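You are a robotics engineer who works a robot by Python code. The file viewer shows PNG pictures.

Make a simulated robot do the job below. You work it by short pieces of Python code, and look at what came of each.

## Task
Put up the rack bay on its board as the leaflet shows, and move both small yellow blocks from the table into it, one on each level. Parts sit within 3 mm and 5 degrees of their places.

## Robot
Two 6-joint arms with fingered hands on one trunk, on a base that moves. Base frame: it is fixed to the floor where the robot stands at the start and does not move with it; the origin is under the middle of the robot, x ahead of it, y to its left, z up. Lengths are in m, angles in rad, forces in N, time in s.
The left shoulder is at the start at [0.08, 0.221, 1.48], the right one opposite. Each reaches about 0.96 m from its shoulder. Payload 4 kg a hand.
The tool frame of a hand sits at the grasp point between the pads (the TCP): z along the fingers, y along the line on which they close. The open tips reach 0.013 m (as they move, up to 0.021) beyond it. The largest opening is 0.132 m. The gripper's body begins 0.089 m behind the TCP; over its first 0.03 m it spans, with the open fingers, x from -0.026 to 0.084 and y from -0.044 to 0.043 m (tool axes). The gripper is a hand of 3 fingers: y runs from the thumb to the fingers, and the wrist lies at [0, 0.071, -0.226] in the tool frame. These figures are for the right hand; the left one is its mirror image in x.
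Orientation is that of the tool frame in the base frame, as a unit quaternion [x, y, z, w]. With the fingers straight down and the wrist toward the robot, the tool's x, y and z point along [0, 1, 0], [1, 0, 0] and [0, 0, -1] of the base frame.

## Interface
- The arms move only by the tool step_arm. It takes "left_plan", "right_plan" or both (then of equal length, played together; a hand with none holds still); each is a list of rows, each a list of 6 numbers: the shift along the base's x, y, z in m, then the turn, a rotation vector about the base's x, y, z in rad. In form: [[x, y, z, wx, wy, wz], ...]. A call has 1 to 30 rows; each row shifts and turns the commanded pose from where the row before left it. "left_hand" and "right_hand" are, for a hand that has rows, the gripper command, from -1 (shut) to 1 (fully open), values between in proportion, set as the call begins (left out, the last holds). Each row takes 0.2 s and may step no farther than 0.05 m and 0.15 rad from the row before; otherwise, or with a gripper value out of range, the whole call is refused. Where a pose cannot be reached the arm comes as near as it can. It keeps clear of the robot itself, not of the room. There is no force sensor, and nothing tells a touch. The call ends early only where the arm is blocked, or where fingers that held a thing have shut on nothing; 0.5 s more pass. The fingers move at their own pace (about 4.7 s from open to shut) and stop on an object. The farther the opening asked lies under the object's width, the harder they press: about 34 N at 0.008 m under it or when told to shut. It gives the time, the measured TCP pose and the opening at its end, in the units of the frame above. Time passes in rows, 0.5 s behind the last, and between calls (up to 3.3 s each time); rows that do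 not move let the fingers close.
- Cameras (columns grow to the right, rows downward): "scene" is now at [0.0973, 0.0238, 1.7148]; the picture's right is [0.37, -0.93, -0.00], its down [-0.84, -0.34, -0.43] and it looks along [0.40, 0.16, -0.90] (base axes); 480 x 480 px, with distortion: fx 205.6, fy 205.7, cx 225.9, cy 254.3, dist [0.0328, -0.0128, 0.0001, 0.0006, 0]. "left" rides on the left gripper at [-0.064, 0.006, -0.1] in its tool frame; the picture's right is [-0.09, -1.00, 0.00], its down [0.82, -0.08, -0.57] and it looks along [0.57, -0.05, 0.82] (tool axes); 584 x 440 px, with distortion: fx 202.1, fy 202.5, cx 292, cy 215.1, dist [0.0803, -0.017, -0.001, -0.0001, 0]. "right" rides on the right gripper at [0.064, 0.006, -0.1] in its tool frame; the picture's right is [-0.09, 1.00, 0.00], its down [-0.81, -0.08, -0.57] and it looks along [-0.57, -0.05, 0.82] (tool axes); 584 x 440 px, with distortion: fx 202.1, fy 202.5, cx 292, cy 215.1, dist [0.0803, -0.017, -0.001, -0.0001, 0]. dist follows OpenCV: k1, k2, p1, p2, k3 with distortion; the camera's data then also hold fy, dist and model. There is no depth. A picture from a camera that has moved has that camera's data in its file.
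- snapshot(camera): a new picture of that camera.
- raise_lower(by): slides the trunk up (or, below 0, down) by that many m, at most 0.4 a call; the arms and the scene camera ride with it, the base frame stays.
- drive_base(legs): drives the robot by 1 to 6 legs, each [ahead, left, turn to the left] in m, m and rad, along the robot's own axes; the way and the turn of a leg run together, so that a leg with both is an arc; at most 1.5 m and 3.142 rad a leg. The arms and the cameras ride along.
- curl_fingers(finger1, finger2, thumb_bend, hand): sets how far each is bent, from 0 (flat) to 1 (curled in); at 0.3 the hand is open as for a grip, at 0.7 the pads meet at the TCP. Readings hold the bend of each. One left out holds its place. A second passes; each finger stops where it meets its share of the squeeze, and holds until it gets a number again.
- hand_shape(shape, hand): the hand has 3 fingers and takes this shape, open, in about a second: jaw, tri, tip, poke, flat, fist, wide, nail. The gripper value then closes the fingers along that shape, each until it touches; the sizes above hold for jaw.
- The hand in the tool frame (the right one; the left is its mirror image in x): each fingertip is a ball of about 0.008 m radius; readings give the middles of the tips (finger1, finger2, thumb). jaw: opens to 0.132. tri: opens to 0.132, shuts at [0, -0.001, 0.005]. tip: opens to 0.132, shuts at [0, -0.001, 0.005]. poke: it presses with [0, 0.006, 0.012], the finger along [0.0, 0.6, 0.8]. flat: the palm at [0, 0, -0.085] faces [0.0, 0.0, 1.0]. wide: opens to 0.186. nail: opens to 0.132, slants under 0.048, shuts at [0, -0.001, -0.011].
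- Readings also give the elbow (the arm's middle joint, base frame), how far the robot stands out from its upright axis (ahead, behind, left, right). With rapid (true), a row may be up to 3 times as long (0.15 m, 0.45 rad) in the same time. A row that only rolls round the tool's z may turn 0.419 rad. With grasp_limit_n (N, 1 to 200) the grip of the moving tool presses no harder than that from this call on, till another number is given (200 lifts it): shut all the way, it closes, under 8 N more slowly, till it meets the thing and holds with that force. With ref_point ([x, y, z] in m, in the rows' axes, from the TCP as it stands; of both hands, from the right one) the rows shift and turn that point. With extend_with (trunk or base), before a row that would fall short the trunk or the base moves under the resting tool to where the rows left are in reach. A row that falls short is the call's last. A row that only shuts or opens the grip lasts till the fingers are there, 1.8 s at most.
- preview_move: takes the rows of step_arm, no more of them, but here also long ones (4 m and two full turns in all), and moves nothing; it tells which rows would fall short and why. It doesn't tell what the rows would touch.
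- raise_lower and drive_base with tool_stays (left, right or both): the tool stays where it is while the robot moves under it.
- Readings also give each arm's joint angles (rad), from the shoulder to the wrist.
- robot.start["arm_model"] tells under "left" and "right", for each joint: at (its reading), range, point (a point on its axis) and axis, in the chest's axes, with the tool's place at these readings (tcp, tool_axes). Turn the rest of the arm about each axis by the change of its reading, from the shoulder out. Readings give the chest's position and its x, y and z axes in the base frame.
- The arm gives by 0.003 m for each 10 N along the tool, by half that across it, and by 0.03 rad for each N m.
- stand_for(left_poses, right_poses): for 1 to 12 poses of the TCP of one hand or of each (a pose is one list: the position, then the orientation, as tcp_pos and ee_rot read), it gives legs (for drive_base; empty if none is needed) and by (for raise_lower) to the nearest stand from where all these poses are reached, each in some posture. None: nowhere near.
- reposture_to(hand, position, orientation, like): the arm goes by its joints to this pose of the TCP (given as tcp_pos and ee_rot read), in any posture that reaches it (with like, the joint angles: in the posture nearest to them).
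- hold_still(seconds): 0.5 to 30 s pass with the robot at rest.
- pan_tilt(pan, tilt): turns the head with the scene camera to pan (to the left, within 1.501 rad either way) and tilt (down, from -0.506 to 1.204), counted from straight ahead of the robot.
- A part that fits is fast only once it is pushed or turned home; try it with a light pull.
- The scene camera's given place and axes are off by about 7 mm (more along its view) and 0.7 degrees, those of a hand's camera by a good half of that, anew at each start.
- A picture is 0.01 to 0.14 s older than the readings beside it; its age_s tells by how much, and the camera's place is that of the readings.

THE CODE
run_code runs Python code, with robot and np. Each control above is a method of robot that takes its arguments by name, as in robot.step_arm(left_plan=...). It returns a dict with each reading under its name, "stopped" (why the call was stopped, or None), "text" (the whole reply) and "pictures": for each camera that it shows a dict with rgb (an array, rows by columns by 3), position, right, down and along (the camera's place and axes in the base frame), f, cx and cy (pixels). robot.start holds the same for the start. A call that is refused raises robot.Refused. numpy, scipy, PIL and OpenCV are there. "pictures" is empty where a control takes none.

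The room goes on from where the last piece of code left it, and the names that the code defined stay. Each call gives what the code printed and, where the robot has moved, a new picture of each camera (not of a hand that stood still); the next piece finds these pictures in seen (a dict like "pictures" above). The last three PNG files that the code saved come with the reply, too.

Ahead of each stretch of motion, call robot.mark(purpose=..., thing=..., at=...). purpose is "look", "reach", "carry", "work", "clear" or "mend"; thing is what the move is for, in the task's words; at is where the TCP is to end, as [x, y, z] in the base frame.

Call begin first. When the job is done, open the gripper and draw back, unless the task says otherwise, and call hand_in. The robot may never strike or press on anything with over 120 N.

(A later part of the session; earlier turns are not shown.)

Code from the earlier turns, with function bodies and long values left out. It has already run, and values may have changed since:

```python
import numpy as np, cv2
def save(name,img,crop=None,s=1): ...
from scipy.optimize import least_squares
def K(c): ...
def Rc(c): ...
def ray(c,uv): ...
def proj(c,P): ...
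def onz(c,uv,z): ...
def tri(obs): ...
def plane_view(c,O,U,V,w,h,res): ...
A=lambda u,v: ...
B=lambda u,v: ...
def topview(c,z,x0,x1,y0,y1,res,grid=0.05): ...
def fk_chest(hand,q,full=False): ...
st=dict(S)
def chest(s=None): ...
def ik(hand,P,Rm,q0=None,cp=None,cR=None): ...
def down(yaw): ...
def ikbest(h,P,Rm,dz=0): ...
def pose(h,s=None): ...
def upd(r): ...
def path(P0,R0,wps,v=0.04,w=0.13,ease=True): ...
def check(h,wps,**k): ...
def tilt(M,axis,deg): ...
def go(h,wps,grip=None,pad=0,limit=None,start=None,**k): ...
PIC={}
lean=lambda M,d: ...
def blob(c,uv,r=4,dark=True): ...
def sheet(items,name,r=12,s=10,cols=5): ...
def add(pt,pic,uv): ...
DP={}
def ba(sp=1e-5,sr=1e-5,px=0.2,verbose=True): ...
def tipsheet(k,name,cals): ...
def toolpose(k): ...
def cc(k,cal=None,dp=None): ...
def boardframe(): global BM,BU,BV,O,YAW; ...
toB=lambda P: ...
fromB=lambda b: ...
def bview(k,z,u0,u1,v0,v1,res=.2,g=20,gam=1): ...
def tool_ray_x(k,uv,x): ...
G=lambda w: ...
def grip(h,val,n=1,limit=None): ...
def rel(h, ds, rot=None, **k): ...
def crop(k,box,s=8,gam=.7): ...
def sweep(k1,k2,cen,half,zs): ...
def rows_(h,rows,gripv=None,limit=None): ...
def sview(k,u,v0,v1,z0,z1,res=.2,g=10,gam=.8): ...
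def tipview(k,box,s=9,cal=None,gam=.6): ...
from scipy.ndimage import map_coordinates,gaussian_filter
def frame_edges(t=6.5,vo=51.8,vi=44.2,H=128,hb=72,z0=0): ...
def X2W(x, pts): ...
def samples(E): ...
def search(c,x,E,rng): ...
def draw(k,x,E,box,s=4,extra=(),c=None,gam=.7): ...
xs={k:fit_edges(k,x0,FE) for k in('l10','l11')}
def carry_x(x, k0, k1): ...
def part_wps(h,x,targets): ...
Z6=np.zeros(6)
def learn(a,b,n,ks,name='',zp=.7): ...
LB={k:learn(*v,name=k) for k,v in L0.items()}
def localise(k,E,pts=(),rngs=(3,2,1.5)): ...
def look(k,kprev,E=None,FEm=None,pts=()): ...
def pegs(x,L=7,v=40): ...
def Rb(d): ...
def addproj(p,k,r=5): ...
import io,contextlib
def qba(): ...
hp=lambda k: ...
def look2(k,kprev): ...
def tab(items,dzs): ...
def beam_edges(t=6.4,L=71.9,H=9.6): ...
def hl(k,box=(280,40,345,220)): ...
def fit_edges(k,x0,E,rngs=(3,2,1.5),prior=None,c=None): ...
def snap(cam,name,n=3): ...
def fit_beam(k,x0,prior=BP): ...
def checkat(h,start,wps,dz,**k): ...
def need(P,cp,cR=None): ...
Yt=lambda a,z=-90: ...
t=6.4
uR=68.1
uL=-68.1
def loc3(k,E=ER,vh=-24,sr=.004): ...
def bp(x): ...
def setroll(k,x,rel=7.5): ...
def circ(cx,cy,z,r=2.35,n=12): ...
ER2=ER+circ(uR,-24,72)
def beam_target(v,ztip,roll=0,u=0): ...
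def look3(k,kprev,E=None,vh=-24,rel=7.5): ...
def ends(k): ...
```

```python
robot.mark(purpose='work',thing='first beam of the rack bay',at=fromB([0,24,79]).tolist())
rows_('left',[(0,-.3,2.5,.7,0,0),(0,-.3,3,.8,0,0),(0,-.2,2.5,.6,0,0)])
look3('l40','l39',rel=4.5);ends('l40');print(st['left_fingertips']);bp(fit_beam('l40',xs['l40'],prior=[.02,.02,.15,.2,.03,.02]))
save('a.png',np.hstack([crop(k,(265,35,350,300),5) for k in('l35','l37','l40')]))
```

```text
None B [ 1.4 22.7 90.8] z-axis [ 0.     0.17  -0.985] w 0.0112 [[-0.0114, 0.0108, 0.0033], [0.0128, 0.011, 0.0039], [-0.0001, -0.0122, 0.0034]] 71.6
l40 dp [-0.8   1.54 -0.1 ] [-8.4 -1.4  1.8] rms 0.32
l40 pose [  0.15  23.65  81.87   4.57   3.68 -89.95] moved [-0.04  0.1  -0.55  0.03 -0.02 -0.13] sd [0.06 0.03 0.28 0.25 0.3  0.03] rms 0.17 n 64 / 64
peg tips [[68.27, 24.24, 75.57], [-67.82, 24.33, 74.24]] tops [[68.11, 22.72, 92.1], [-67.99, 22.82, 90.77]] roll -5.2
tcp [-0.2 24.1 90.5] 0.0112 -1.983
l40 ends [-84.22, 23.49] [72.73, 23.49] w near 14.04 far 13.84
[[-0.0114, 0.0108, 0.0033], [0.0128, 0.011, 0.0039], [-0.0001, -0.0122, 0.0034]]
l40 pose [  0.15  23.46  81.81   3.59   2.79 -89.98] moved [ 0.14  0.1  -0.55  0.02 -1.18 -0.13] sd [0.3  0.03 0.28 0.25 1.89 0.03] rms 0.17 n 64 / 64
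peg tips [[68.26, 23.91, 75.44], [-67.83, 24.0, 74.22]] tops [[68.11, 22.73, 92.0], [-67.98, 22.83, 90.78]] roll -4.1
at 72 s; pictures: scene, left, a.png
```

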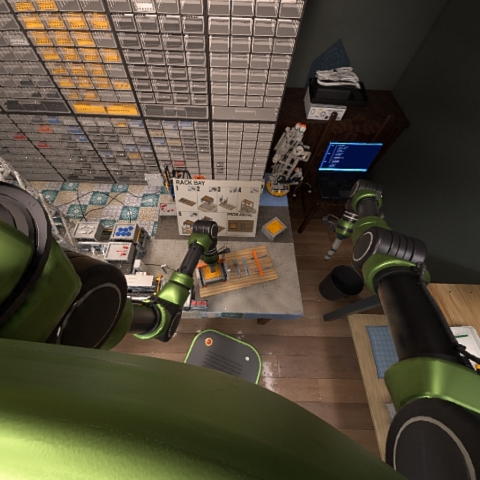

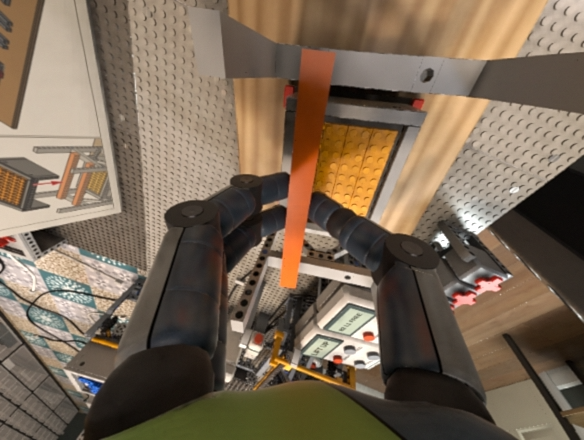

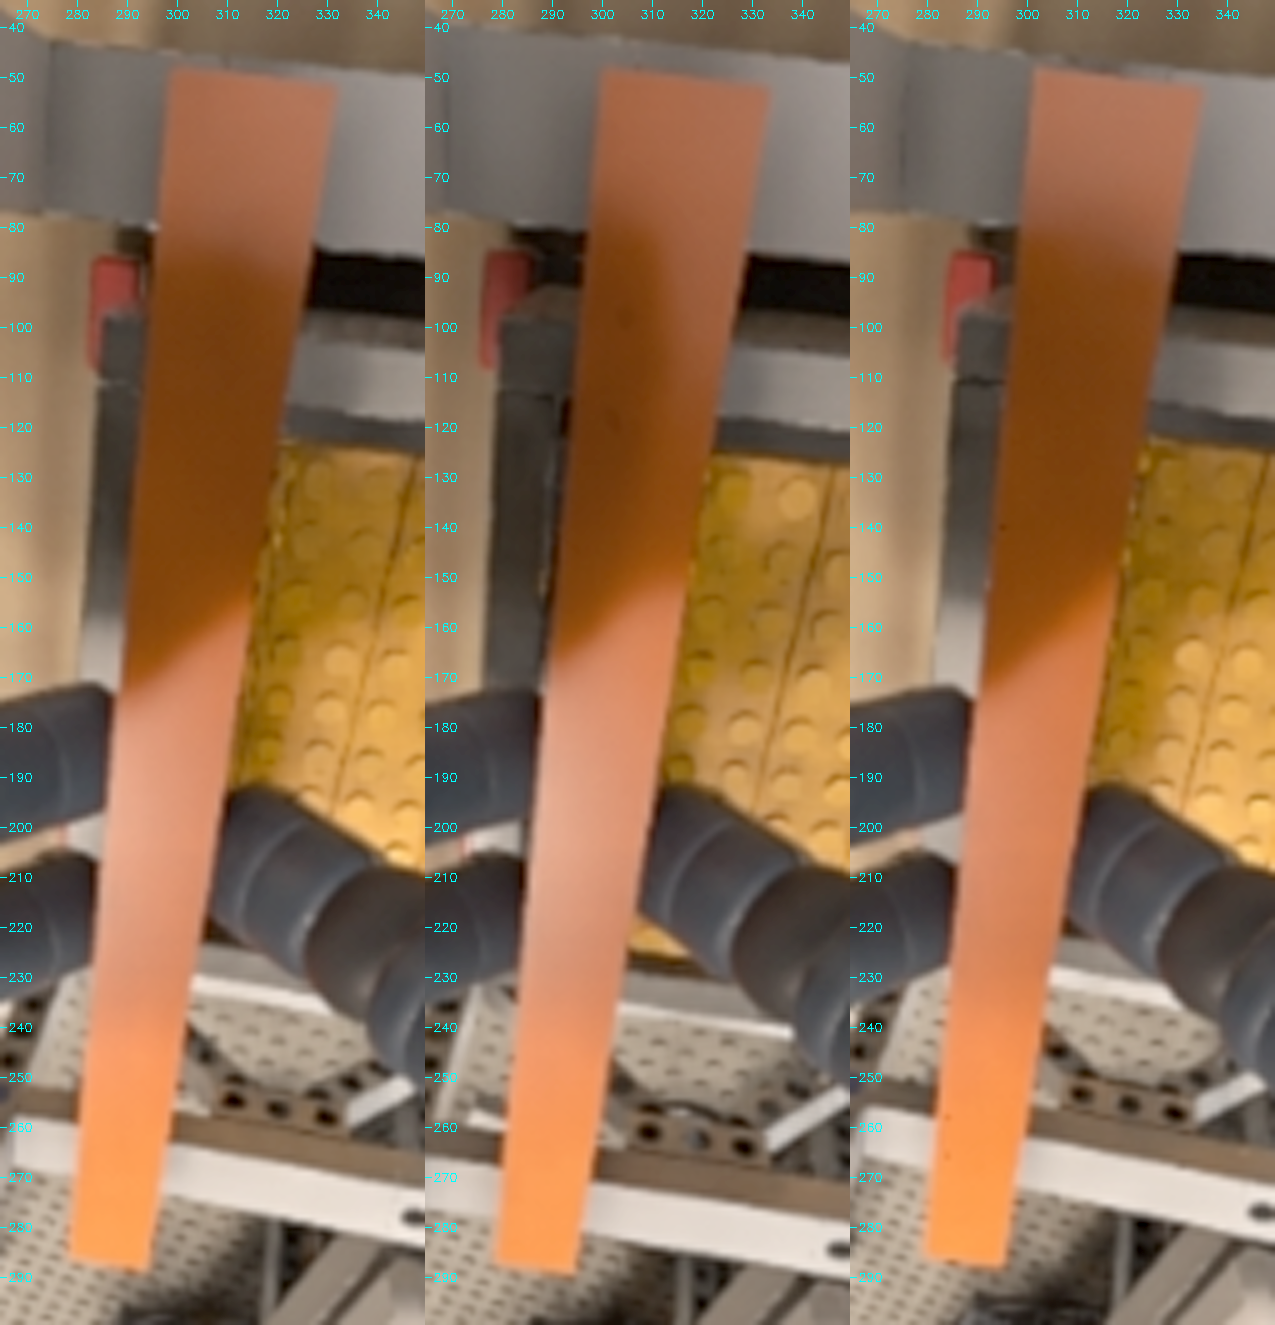

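```python
loc3('l40',ER2,sr=.001);xs['l40']=fit_beam('l40',setroll('l40',xs['l40'],5));bp(xs['l40'])
pv=toB(X2W(xs['l40'],[(0,0,-7)]))[0];du,dv=-pv[0],24.25-pv[1];print(du,dv)
assert abs(dv)<1.2 and abs(du)<1.2
rows_('left',[(du,dv,-1.5,-.4,0,0),(0,0,-1.6,-.4,0,0),(0,0,-1.6,-.45,0,0),(0,0.1,-1.6,-.45,0,0)])
look3('l41','l40',rel=5);ends('l41')
```

```text
l40 dp [-0.71  1.57 -0.17] [-7.9 -0.7  1.6] rms 0.37
l40 pose [  0.17  23.58  81.82   4.12   3.35 -89.98] moved [-0.05  0.09 -0.58  0.02 -0.01 -0.13] sd [0.06 0.03 0.28 0.25 0.3  0.03] rms 0.18 n 64 / 64
peg tips [[68.27, 24.09, 75.43], [-67.82, 24.22, 74.26]] tops [[68.13, 22.72, 91.97], [-67.96, 22.85, 90.8]] roll -4.8
-0.2263206678089016 0.09247756600455048
None B [-0.1 23.6 86.1] z-axis [ 0.003  0.143 -0.99 ] w 0.0112 [[-0.0114, 0.0108, 0.0033], [0.0128, 0.011, 0.0039], [-0.0001, -0.0122, 0.0034]] 72.8
l41 dp [-0.08  1.   -0.59] [-5.6 -4.8  5.5] rms 0.41
l41 pose [  0.04  23.99  76.99   3.12   1.95 -89.83] moved [-0.04  0.11 -0.22  0.04 -0.01 -0.11] sd [0.06 0.03 0.27 0.23 0.3  0.03] rms 0.28 n 64 / 64
peg tips [[68.18, 24.53, 70.89], [-67.91, 24.25, 69.11]] tops [[67.96, 23.59, 87.47], [-68.13, 23.31, 85.68]] roll -3.2
tcp [-0.3 24.6 85.4] 0.0112 -1.986
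l41 ends [-77.43, 23.5] [72.25, 23.9] w near 13.54 far 13.23
at 73 s; pictures: scene, left
```

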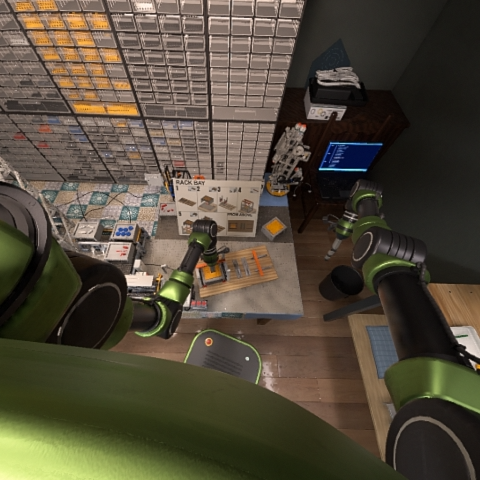

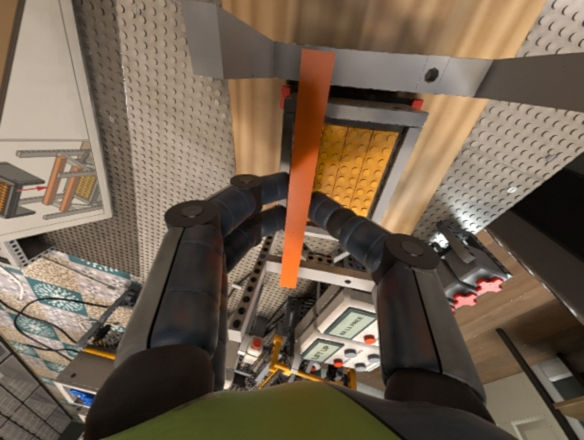

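```python
EX=[LB['bFar'],((-75,-98.5,-9.3),(150,-98.5,-9.3),8)]
save('a.png',np.vstack([draw(k,Z6,ER2+EX,(150,0,584,350),2.5) for k in('l41',)]))
def tableshift(k1,k2,cen,z=.746,half=.02):
    a,b=[cv2.cvtColor(plane_view(cc(k),fromB([cen[0]-half*1e3,cen[1]-half*1e3,(z-O[2])*1e3]),BU,BV,2*half,2*half,.0002),cv2.COLOR_RGB2GRAY).astype(np.float32) for k in(k1,k2)]
    a-=cv2.GaussianBlur(a,(0,0),15);b-=cv2.GaussianBlur(b,(0,0),15);m=cv2.matchTemplate(b,a[17:-17,17:-17],cv2.TM_CCOEFF_NORMED);i,j=np.unravel_index(m.argmax(),m.shape);return (round((j-17)*.2,1),round((i-17)*.2,1),round(float(m.max()),2))
for k in('l35','l36','l37','l38','l39','l40','l41'):print(k,[tuple(map(float,tableshift('l34',k,c_))) for c_ in[(0,150),(-10,-150),(80,-150)]],PIC[k]['age_s'])
snap('left','l42');loc3('l42',ER2);xs['l42']=fit_beam('l42',xs['l41']);bp(xs['l42']);print(toolpose('l41')[0],toolpose('l42')[0])
```

```text
l35 [(0.0, 0.0, 0.95), (0.0, 0.0, 0.97), (1.8, -3.2, 0.94)] 0.022
l36 [(-0.4, 0.2, 0.92), (0.0, 0.2, 0.98), (3.4, -3.4, 0.4)] 0.027
l37 [(-0.4, 0.4, 0.94), (0.0, 0.2, 0.97), (1.4, -3.4, 0.64)] 0.033
l38 [(-0.4, 0.4, 0.92), (0.0, 0.2, 0.97), (1.6, -3.4, 0.68)] 0.037
l39 [(-0.2, 0.4, 0.93), (0.0, 0.2, 0.98), (2.4, -3.4, 0.69)] 0.023
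l40 [(0.8, -1.0, 0.9), (0.8, -0.2, 0.97), (1.8, -3.4, 0.85)] 0.034
l41 [(0.0, -0.4, 0.93), (1.6, 0.4, 0.97), (3.2, -3.4, 0.72)] 0.032
l42 dp [-0.09  1.   -0.58] [-5.7 -4.8  5.5] rms 0.41
l42 pose [  0.04  23.99  77.07   3.17   1.89 -89.83] moved [-0.05  0.1  -0.26 -0.01 -0.   -0.12] sd [0.06 0.03 0.26 0.23 0.3  0.03] rms 0.27 n 64 / 64
peg tips [[68.19, 24.53, 71.06], [-67.9, 24.24, 69.11]] tops [[67.95, 23.6, 87.63], [-68.14, 23.31, 85.68]] roll -3.2
[0.4436 0.2178 0.8531] [0.4436 0.2178 0.8531]
at 73 s; pictures: a.png
```

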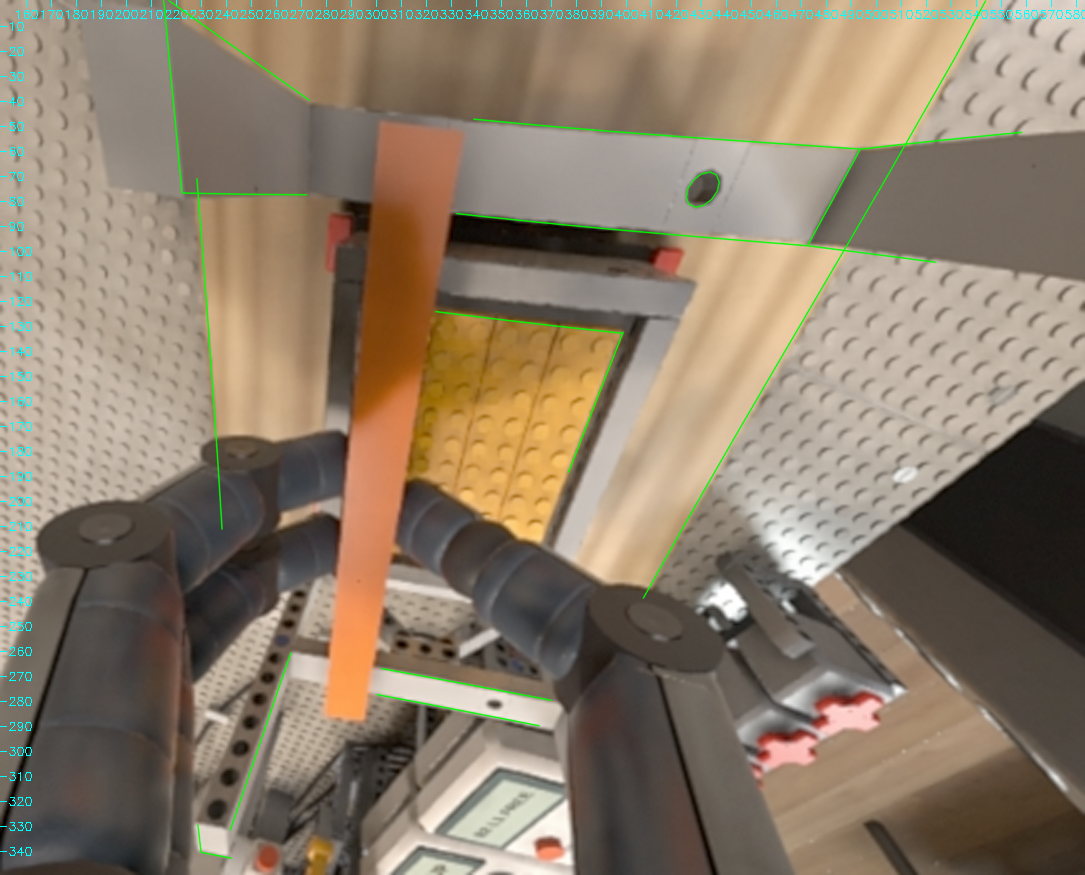

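```python
def patchshift(k1,k2,cen,half=(10,10),res=.15,m=12,sig=12):
    a,b=[cv2.cvtColor(plane_view(cc(k),fromB([cen[0]-half[0]-m*res,cen[1]-half[1]-m*res,cen[2]]),BU,BV,2*(half[0]+m*res)/1e3,2*(half[1]+m*res)/1e3,res/1e3),cv2.COLOR_RGB2GRAY).astype(np.float32) for k in(k1,k2)]
    a-=cv2.GaussianBlur(a,(0,0),sig);b-=cv2.GaussianBlur(b,(0,0),sig);M=cv2.matchTemplate(b,a[m:-m,m:-m],cv2.TM_CCOEFF_NORMED);i,j=np.unravel_index(M.argmax(),M.shape);return np.array([(j-m)*res,(i-m)*res,0]),float(M.max())
TP=[(0,150,-21),(60,150,-21),(-50,150,-21),(-10,-150,-21),(40,-140,-21),(-60,-130,-21),(25,-15,38),(0,-15,38)]
def register(k,ref,TP=TP):
    DP[k]=np.r_[DP[ref][:3],0,0,0]
    for m in(20,8):
        pts=[]
        for c_ in TP:
            s,q=patchshift(ref,k,c_,m=m)
            if q>.6:pts.append((fromB(c_),proj(cc(k),fromB(np.array(c_)+s))[0]))
        r=least_squares(lambda dp:np.concatenate([(proj(cc(k,None,dp),p)[0]-u) for p,u in pts]+[dp/np.r_[[.002]*3,[.004]*3]*.1]),DP[k],loss='soft_l1',f_scale=.3,x_scale=1e-3);DP[k]=r.x
    print(k,len(pts),'dp',(BM.T@r.x[:3]*1e3).round(2),(r.x[3:]*1e3).round(1),'rms',np.sqrt(np.mean(r.fun**2)).round(2))
for k in('l35','l36','l37','l38','l39','l40','l42'):
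    keep=DP[k].copy();register(k,'l34')
    print('   R hole',patchshift('l34',k,(uR,-24,72),(4,4)),'L hole',patchshift('l34',k,(uL,-24,72),(4.5,4)),'R junction',patchshift('l34',k,(uR,-44,72),(8,3)))
    DP[k]=keep
```

```text
l35 8 dp [ 0.36  1.04 -0.03] [-1.3  1.7 -0.4] rms 0.06
   R hole (array([0., 0., 0.]), 0.9757426381111145) L hole (array([0., 0., 0.]), 0.9884451031684875) R junction (array([-0.15,  0.  ,  0.  ]), 0.9660481214523315)
l36 8 dp [-0.18  1.5  -0.44] [-0.9  2.6 -0.1] rms 0.05
   R hole (array([0., 0., 0.]), 0.9634054899215698) L hole (array([0.3, 0.3, 0. ]), 0.992027759552002) R junction (array([0., 0., 0.]), 0.9114128351211548)
l37 8 dp [-0.16  0.66 -0.22] [-1.1  3.1  0.1] rms 0.07
   R hole (array([0., 0., 0.]), 0.9311412572860718) L hole (array([0.3 , 0.15, 0.  ]), 0.9934459328651428) R junction (array([ 0.  , -0.15,  0.  ]), 0.8925851583480835)
l38 8 dp [ 0.49  1.6  -0.85] [-0.3  3.7 -0.8] rms 0.08
   R hole (array([-0.15,  0.15,  0.  ]), 0.9439360499382019) L hole (array([0.3, 0.3, 0. ]), 0.9895676970481873) R junction (array([0., 0., 0.]), 0.8895396590232849)
l39 8 dp [ 0.72  1.43 -0.65] [-1.3  2.8  1.5] rms 0.05
   R hole (array([0., 0., 0.]), 0.9615522027015686) L hole (array([0.3 , 0.15, 0.  ]), 0.992129385471344) R junction (array([0., 0., 0.]), 0.8813283443450928)
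l40 8 dp [ 0.05  1.26 -0.02] [-0.9  0.8  1.1] rms 0.04
   R hole (array([0.  , 0.15, 0.  ]), 0.9750956296920776) L hole (array([-1.35, -0.3 ,  0.  ]), 0.9859009385108948) R junction (array([-0.15,  0.15,  0.  ]), 0.9702908396720886)
l42 8 dp [ 0.81  1.46 -0.67] [-1.1  1.6  1.2] rms 0.02
   R hole (array([0. , 0.3, 0. ]), 0.9503361582756042) L hole (array([-1.8 ,  0.45,  0.  ]), 0.9874799847602844) R junction (array([-0.15,  0.3 ,  0.  ]), 0.9204936027526855)
at 73 s; pictures: none, as the robot has not moved
```

```python
for k in('l37','l39','l40','l42'):register(k,'l34')
EL=[((t,-40,72),(t,14,72),10),((-t,-40,72),(-t,14,72),10),((t,33,72),(t,44,72),4),((-t,33,72),(-t,44,72),4),((t,44.1,72),(t,44.1,128),8),((-t,44.1,128),(-t,51.8,128),4),((t,44.1,128),(t,51.8,128),4),((-t,51.8,128),(t,51.8,128),3),((t,44.1,20),(t,44.1,60),6),((t,-12,16),(t,14,16),6)]+circ(0,-24,72,n=8)
for k in('l34','l37','l39','l40','l42'):x=fit_edges(k,[uL,0,0,0,0,0],EL,(3,2,1.5),prior=[.3,.3,.03,.1,.1,.3])
save('a.png',np.hstack([draw(k,np.array([uL,0,0,0,0,0]),EL,(215,215,385,360),4.2) for k in('l39','l42')]))
```

```text
l37 8 dp [-0.16  0.66 -0.22] [-1.1  3.1  0.1] rms 0.07
l39 8 dp [ 0.72  1.43 -0.65] [-1.3  2.8  1.5] rms 0.05
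l40 8 dp [ 0.05  1.26 -0.02] [-0.9  0.8  1.1] rms 0.04
l42 8 dp [ 0.81  1.46 -0.67] [-1.1  1.6  1.2] rms 0.02
l34 pose [-67.99  -0.15   0.27  -0.11   0.16   0.24] moved [ 0.11 -0.15  0.27 -0.11  0.16  0.24] sd [0.25 0.2  0.15 0.15 0.23 0.22] rms 0.25 n 71 / 75
l37 pose [-68.62   0.36   0.15   0.17   0.79  -0.05] moved [-0.52  0.36  0.15  0.17  0.79 -0.05] sd [0.19 0.15 0.12 0.11 0.17 0.2 ] rms 0.16 n 75 / 75
l39 pose [-68.2    0.28   0.11   0.09   0.44  -0.13] moved [-0.1   0.28  0.11  0.09  0.44 -0.13] sd [0.19 0.17 0.13 0.12 0.18 0.21] rms 0.19 n 75 / 75
l40 pose [-67.68  -0.26   1.42  -0.23   0.03  -0.17] moved [ 0.42 -0.26  1.42 -0.23  0.03 -0.17] sd [0.24 0.21 0.15 0.15 0.23 0.23] rms 0.2 n 71 / 75
l42 pose [-68.99   0.78  -0.4    0.62  -0.63  -2.08] moved [-0.89  0.78 -0.4   0.62 -0.63 -2.08] sd [0.23 0.22 0.17 0.15 0.23 0.24] rms 0.32 n 71 / 75
at 73 s; pictures: a.png
```

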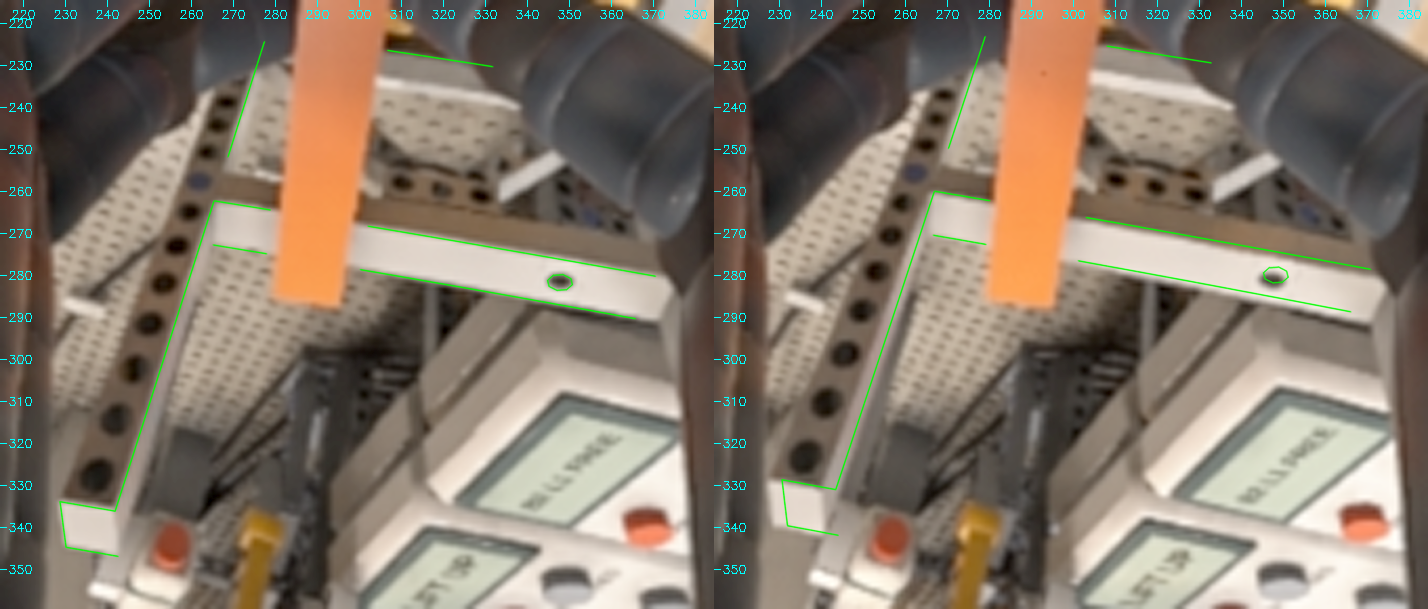

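```python
FP=[(t,48,z) for z in(44,52,60,76,84,92,100,108,116,124)]+[(t,8,60),(t,0,60),(t,-8,60),(0,-24,72)]
def fpts(k,x):
    c=cc(k);uv=proj(c,X2W(x,FP));return np.array([blob(PIC[k],u,4+3*max(0,(p[2]-60)/64)) for u,p in zip(uv,FP)])
xL=np.array([uL,0,0,0,0,0.]);off=np.mean([fpts(k,xL)-proj(cc(k),X2W(xL,FP)) for k in('l37','l39')],0);print(off.round(1).tolist())
def lframe(k):
    q=fpts(k,xL)-off;c=cc(k);print(k,(q-proj(c,X2W(xL,FP))).round(1).tolist())
    r=least_squares(lambda d:np.r_[(proj(c,X2W(xL+d,FP))-q).ravel(),d*[.3,.3,.03,.05,.05,.2]],np.zeros(6),loss='soft_l1',f_scale=.2);print('   left frame moved',r.x.round(2),'rms',np.sqrt(np.mean(r.fun**2)).round(2))
for k in('l34','l37','l39','l40','l42'):lframe(k)
save('a.png',np.hstack([sview(k,uL+t,-45,60,0,135,.2) for k in('l39','l40','l42')]))
```

```text
[[-0.1, -0.3], [-0.2, -0.5], [-0.2, -0.4], [0.1, -0.3], [0.0, -0.3], [0.0, -0.2], [-0.2, -0.1], [0.1, -0.2], [-0.5, -0.0], [-0.5, -0.3], [-0.2, -0.5], [0.5, -0.5], [-0.2, -0.5], [0.1, -0.3]]
l34 [[-0.3, 0.1], [0.2, 0.4], [0.4, 0.4], [-0.1, 0.3], [0.0, 0.4], [-0.1, 0.4], [0.1, 0.4], [-0.1, 0.5], [0.4, 0.4], [0.0, 1.0], [1.4, 0.6], [-0.5, 0.1], [1.6, 0.6], [0.2, 0.3]]
   left frame moved [-0.05 -0.05  0.6   0.12  0.2  -0.17] rms 0.37
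l37 [[-0.0, -0.1], [0.0, 0.1], [0.4, 0.0], [-0.2, 0.0], [0.0, -0.1], [0.1, -0.1], [-0.1, -0.0], [0.2, -0.1], [0.1, -0.1], [-0.3, -0.4], [-0.0, 0.0], [0.8, 0.0], [-0.2, 0.0], [0.0, -0.0]]
   left frame moved [-0.08 -0.14 -0.08 -0.1  -0.01  0.08] rms 0.17
l39 [[0.0, 0.1], [-0.0, -0.1], [-0.4, -0.0], [0.2, -0.0], [-0.0, 0.1], [-0.1, 0.1], [0.1, 0.0], [-0.2, 0.1], [-0.1, 0.1], [0.3, 0.4], [0.0, -0.0], [-0.8, -0.0], [0.2, -0.0], [-0.0, 0.0]]
   left frame moved [ 0.09  0.13  0.07  0.1  -0.   -0.07] rms 0.17
l40 [[0.6, 1.1], [-0.2, 1.0], [-0.8, 0.7], [-0.5, 0.9], [-0.5, 1.0], [-0.5, 1.1], [-0.5, 1.2], [-1.1, 1.7], [-0.3, 1.5], [-0.4, 2.1], [-0.3, 1.0], [-0.3, 1.3], [0.3, 1.5], [0.2, 1.5]]
   left frame moved [-0.45  0.22  1.53  0.22  0.43 -0.53] rms 0.26
l42 [[-0.7, 0.1], [-0.5, 0.3], [-0.9, 0.3], [-2.2, 0.3], [-1.7, 0.3], [-2.2, 0.3], [-2.1, 0.2], [-2.4, 0.3], [-2.5, 0.3], [-2.7, 0.8], [-0.8, 0.9], [-1.3, 1.0], [-0.5, 1.3], [-1.0, 1.7]]
   left frame moved [-0.08  0.01  1.53 -0.7   0.15 -0.43] rms 0.21
at 73 s; pictures: a.png
```

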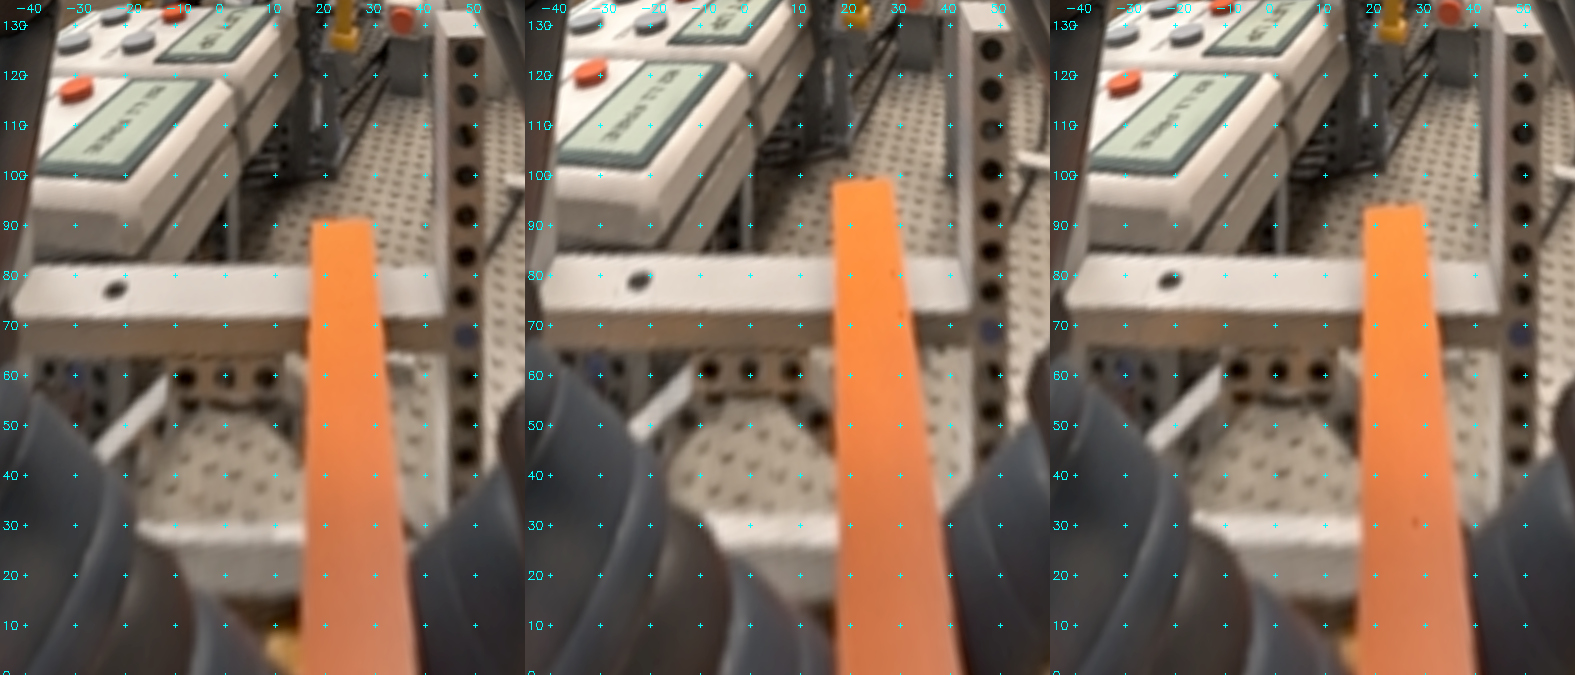

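```python
rows_('left',[(0,0,-1.5,-.4,0,0),(0,0,-2,-.5,0,0),(0,0,-2,-.5,0,0),(0,0,-2,-.3,0,0),(0,0,-2,-.2,0,0),(0,0,-2),(0,0,-1.4),(0,0,-.8),(0,0,0)])
def look4(k,kprev,rel=6):
    snap('left',k);register(k,'l34');xs[k]=fit_beam(k,setroll(k,carry_x(xs[kprev],kprev,k),rel));bp(xs[k]);ends(k)
    with contextlib.redirect_stdout(io.StringIO()) as f:lframe(k)
    print(f.getvalue().splitlines()[-1]);print('tcp',toB(toolpose(k)[0]+DP[k][:3]).round(1),st['left_gripper_width'],st['left_joint angles'][5],'R hole',patchshift('l34',k,(uR,-24,72),(4,4)))
xs['l42']=fit_beam('l42',xs['l42']);look4('l43','l42')
```

```text
None B [-0.1 22.8 78.1] z-axis [ 0.003  0.113 -0.994] w 0.0128 [[-0.0114, 0.0108, 0.0033], [0.0128, 0.011, 0.0039], [0.0, -0.0118, 0.0012]] 74.9
l42 pose [  0.15  24.47  77.48   2.85   2.2  -90.08] moved [-0.03  0.1  -0.28 -0.09 -0.01 -0.12] sd [0.06 0.03 0.26 0.23 0.3  0.03] rms 0.27 n 64 / 64
l43 8 dp [0.69 1.57 0.13] [1.2 2.4 0.9] rms 0.08
l43 pose [  0.23  24.17  71.94   0.14   0.79 -90.08] moved [-0.03  0.01  0.29 -0.    0.04 -0.12] sd [0.06 0.03 0.27 0.24 0.3  0.03] rms 0.21 n 64 / 64
peg tips [[68.23, 24.15, 64.44], [-67.87, 24.33, 65.43]] tops [[68.35, 23.97, 81.04], [-67.75, 24.16, 82.03]] roll -0.6
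l43 ends [-72.29, 24.18] [72.16, 23.95] w near 12.65 far 12.67
   left frame moved [-0.2   0.09 -0.09 -0.01 -0.12  0.06] rms 0.29
tcp [ 1.  24.2 78.1] 0.0128 -1.986 R hole (array([0., 0., 0.]), 0.9433988332748413)
at 75 s; pictures: scene, left
```

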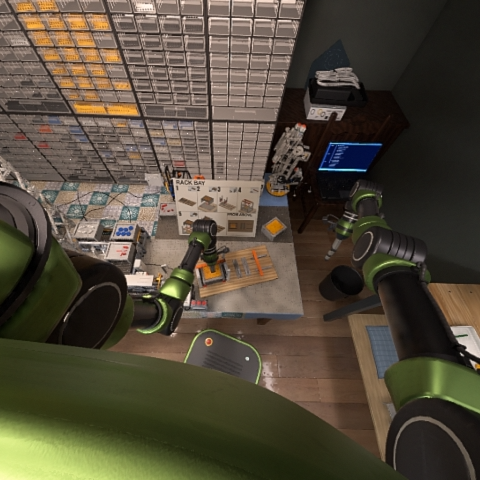

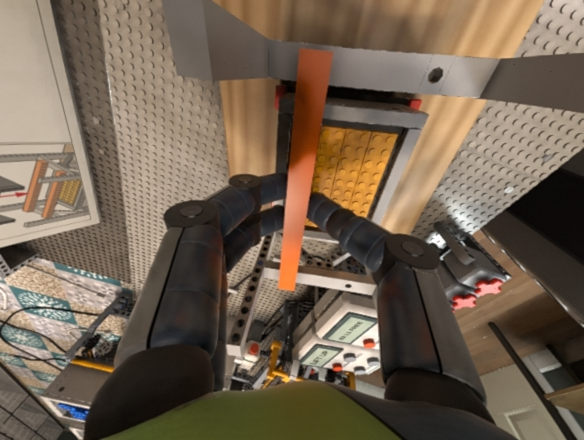

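```python
rows_('left',[(0,0,3.5,0,0,0),(0,0,3.5,.15,0,0),(0,0,2.2),(0,0,1.0)])
look4('l44','l43')
```

```text
None B [-0.4 23.9 82.7] z-axis [-0.     0.114 -0.993] w 0.012 [[-0.0121, 0.012, 0.0034], [0.0119, 0.0119, 0.0044], [0.0, -0.0118, 0.0012]] 76.3
l44 8 dp [ 0.49  0.86 -0.41] [-1.8  1.6  0.4] rms 0.05
l44 pose [ -0.2   25.25  74.72   0.61   0.3  -89.78] moved [-0.11  0.01 -0.48 -0.1  -0.02 -0.09] sd [0.06 0.03 0.28 0.24 0.3  0.03] rms 0.26 n 64 / 64
peg tips [[67.87, 25.58, 67.96], [-68.23, 25.06, 67.47]] tops [[67.81, 25.41, 84.56], [-68.29, 24.89, 84.07]] roll -0.6
l44 ends [-75.56, 24.96] [71.86, 25.54] w near 13.13 far 12.95
   left frame moved [-0.44  0.5  -0.    0.23  0.25 -0.31] rms 0.26
tcp [ 0.2 24.7 81.9] 0.012 -1.998 R hole (array([-0.15,  0.3 ,  0.  ]), 0.9636682868003845)
at 76 s; pictures: scene, left
```

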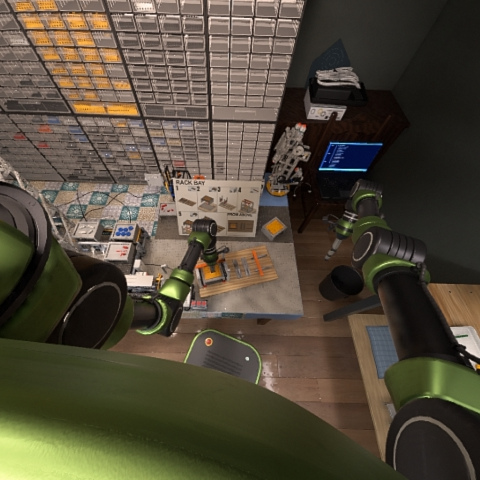

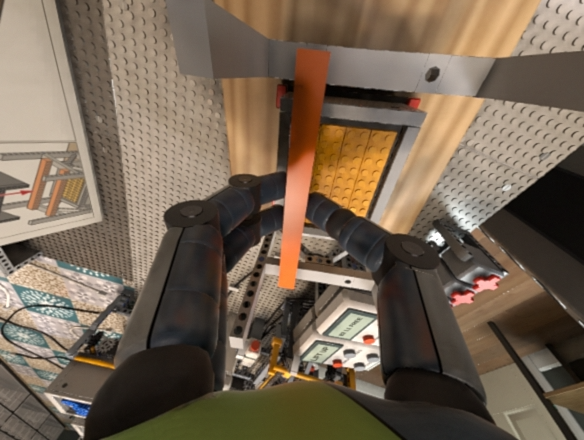

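```python
import matplotlib;matplotlib.use('Agg');import matplotlib.pyplot as plt
def gloss(k,ys=np.arange(-8,16,1.)):
    c=cc(k);xx=np.arange(-4.6,4.7,.4);X,Yy=np.meshgrid(xx,ys);P=X2W(xs[k],np.c_[X.ravel(),Yy.ravel(),np.full(X.size,9.6)]);uv=proj(c,P)
    lin=(c['rgb']/255.)**2.2;I=map_coordinates(lin.mean(2),[uv[:,1],uv[:,0]],order=1).reshape(X.shape).mean(0)
    ref=plane_view(c,fromB([-60,120,-21]),BU,BV,.1,.06,.001);ref=((ref/255.)**2.2).mean()
    V=(c['position']-P)@BM;a=np.degrees(np.arctan2(V[:,1],V[:,2])).reshape(X.shape).mean(0)
    return a/2,I/ref
plt.figure(figsize=(12,8))
for k in('l34','l35','l36','l37','l38','l39','l40','l42','l43','l44'):
    a,I=gloss(k);m=BM.T@toolpose(k)[1];tp=toB(toolpose(k)[0]+DP[k][:3]);top=toB(X2W(xs[k],[(0,0,9.6)]))[0]
    plt.plot(a,I,label='%s hand %.1f top %.2f rel %.2f'%(k,np.degrees(np.arcsin(m[1,2])),top[1],top[1]-tp[1]));plt.text(a[0],I[0],k)
plt.legend();plt.grid();plt.savefig('a.png');plt.close()
save('b.png',np.hstack([crop(k,(275,140,325,295),3) for k in('l34','l35','l36','l37','l38','l39','l40','l42','l43','l44')]))
```

```text
Traceback (most recent call last):
  File "code73", line 2, in <module>
    import matplotlib;matplotlib.use('Agg');import matplotlib.pyplot as plt
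    ^^^^^^^^^^^^^^^^^
ModuleNotFoundError: No module named 'matplotlib'
at 76 s; pictures: none, as the robot has not moved
```

```python
def gloss(k,ys=np.arange(-8,16,1.)):
    c=cc(k);xx=np.arange(-4.6,4.7,.4);X,Yy=np.meshgrid(xx,ys);P=X2W(xs[k],np.c_[X.ravel(),Yy.ravel(),np.full(X.size,9.6)]);uv=proj(c,P)
    lin=(c['rgb']/255.)**2.2;I=map_coordinates(lin[...,1:].mean(2),[uv[:,1],uv[:,0]],order=1).reshape(X.shape).mean(0)
    ref=plane_view(c,fromB([-60,120,-21]),BU,BV,.1,.06,.001);ref=((ref/255.)**2.2).mean()
    V=(c['position']-P)@BM;a=np.degrees(np.arctan2(V[:,1],V[:,2])).reshape(X.shape).mean(0)
    return a/2,I/ref
def glossplot(ks):
    img=np.full((800,1200,3),255,np.uint8);f=lambda a,I:np.c_[600+a*100,790-I*600].astype(np.int32)
    for a in range(-5,6):cv2.line(img,(600+a*100,0),(600+a*100,800),(220,220,220),1);cv2.putText(img,str(a),(600+a*100,795),0,.5,(0,0,0),1)
    for i,k in enumerate(ks):
        a,I=gloss(k);m=BM.T@toolpose(k)[1];tp=toB(toolpose(k)[0]+DP[k][:3]);top=toB(X2W(xs[k],[(0,0,9.6)]))[0];col=tuple(int(v) for v in np.random.RandomState(i).randint(0,200,3))
        cv2.polylines(img,[f(a,I)],False,col,2);cv2.putText(img,k,tuple(int(v) for v in f(a,I)[0]),0,.6,col,2)
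        print('%s hand %.1f top %.2f rel %.2f'%(k,np.degrees(np.arcsin(m[1,2])),top[1],top[1]-tp[1]),'a %.2f I %.3f slope %.3f'%(a.mean(),I.mean(),np.polyfit(a,I,1)[0]))
    save('a.png',img);save('b.png',np.hstack([crop(k,(275,140,325,295),3) for k in ks]))
glossplot(('l34','l35','l36','l37','l38','l39','l40','l42','l43','l44'))
```

```text
l34 hand 10.3 top 25.17 rel -0.16 a -2.86 I 0.497 slope -0.108
l35 hand 9.5 top 23.93 rel -0.07 a -2.28 I 0.522 slope -0.111
l36 hand 7.9 top 22.90 rel -1.03 a -1.19 I 0.341 slope -0.053
l37 hand 7.0 top 23.77 rel -0.70 a -0.87 I 0.589 slope -0.124
l38 hand 7.3 top 23.44 rel -0.85 a -0.95 I 0.412 slope -0.079
l39 hand 7.6 top 23.42 rel -1.28 a -1.04 I 0.402 slope -0.076
l40 hand 9.8 top 22.78 rel -1.06 a -2.15 I 0.295 slope -0.048
l42 hand 8.2 top 23.93 rel -1.08 a -1.40 I 0.343 slope -0.057
l43 hand 6.6 top 24.07 rel -0.11 a -0.82 I 0.680 slope -0.131
l44 hand 6.6 top 25.15 rel 0.48 a -1.00 I 0.914 slope -0.107
at 76 s; pictures: a.png, b.png
```

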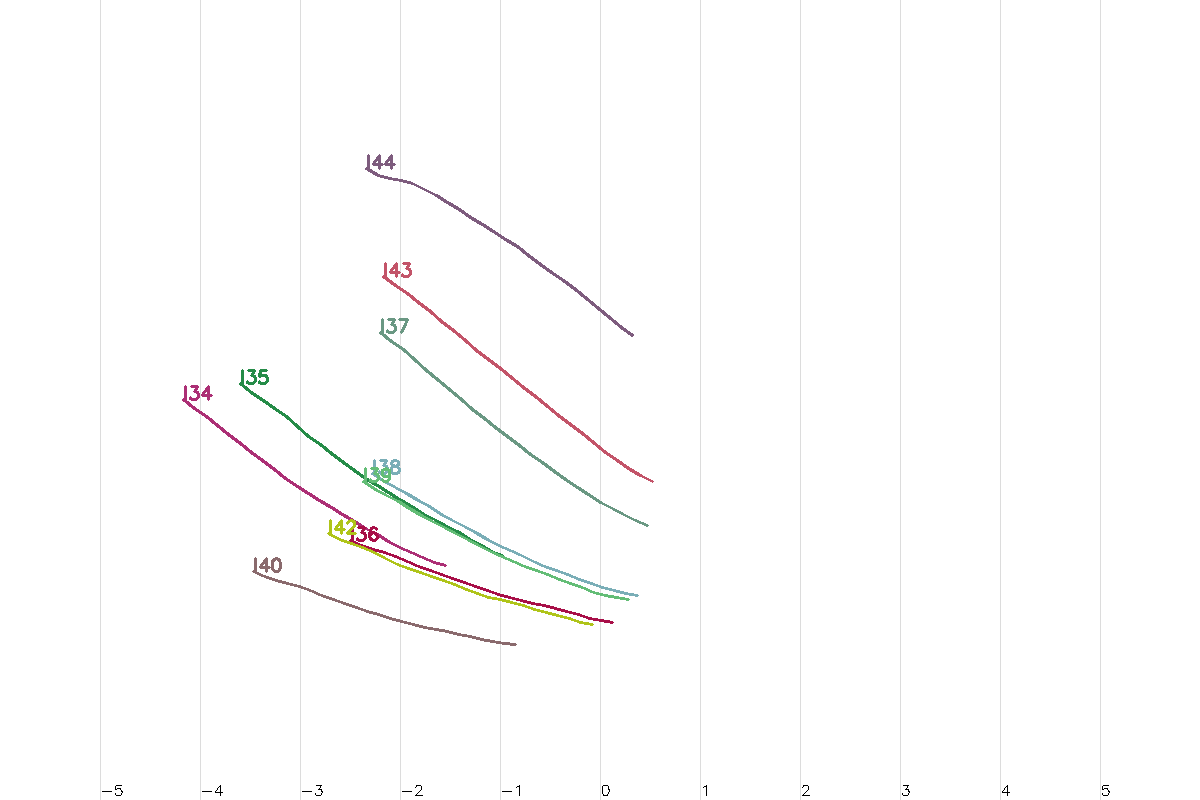

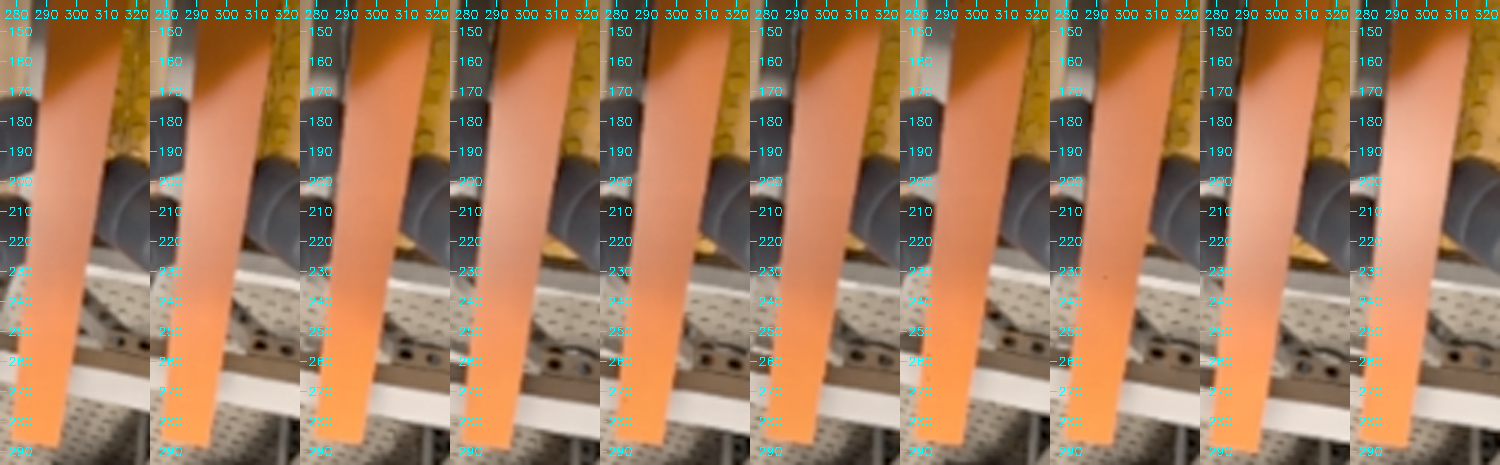

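```python
robot.mark(purpose='mend',thing='first beam of the rack bay',at=fromB([0,24,80]).tolist())
grip('left',G(.020),1)
look4('l45','l44');glossplot(('l43','l44','l45'))
```

```text
None [0.4436 0.218  0.8497] w 0.0209 [[-0.012, 0.0184, 0.0051], [0.0121, 0.017, 0.0056], [-0.0005, -0.0187, 0.0028]] [0.64, 0.65, 0.64] 77.7
l45 8 dp [ 0.87  0.59 -0.48] [-0.1  2.1 -0. ] rms 0.05
l45 pose [  0.07  24.79  72.85   0.77   0.06 -89.51] moved [-0.09  0.   -1.08 -0.48 -0.06 -0.02] sd [0.06 0.04 0.31 0.27 0.3  0.04] rms 0.34 n 64 / 64
peg tips [[68.17, 25.43, 66.4], [-67.92, 24.28, 65.31]] tops [[68.04, 25.28, 83.0], [-68.05, 24.12, 81.91]] roll -0.5
l45 ends [-72.26, 24.1] [71.97, 25.37] w near 12.99 far 12.76
   left frame moved [-0.19  0.39  0.33  0.3   0.39 -0.31] rms 0.25
tcp [ 0.6 24.2 81.7] 0.0209 -1.998 R hole (array([0. , 0.6, 0. ]), 0.9696563482284546)
l43 hand 6.6 top 24.07 rel -0.11 a -0.82 I 0.680 slope -0.131
l44 hand 6.6 top 25.15 rel 0.48 a -1.00 I 0.914 slope -0.107
l45 hand 6.6 top 24.70 rel 0.55 a -1.01 I 0.814 slope -0.130
at 78 s; pictures: scene, left, a.png, b.png
```

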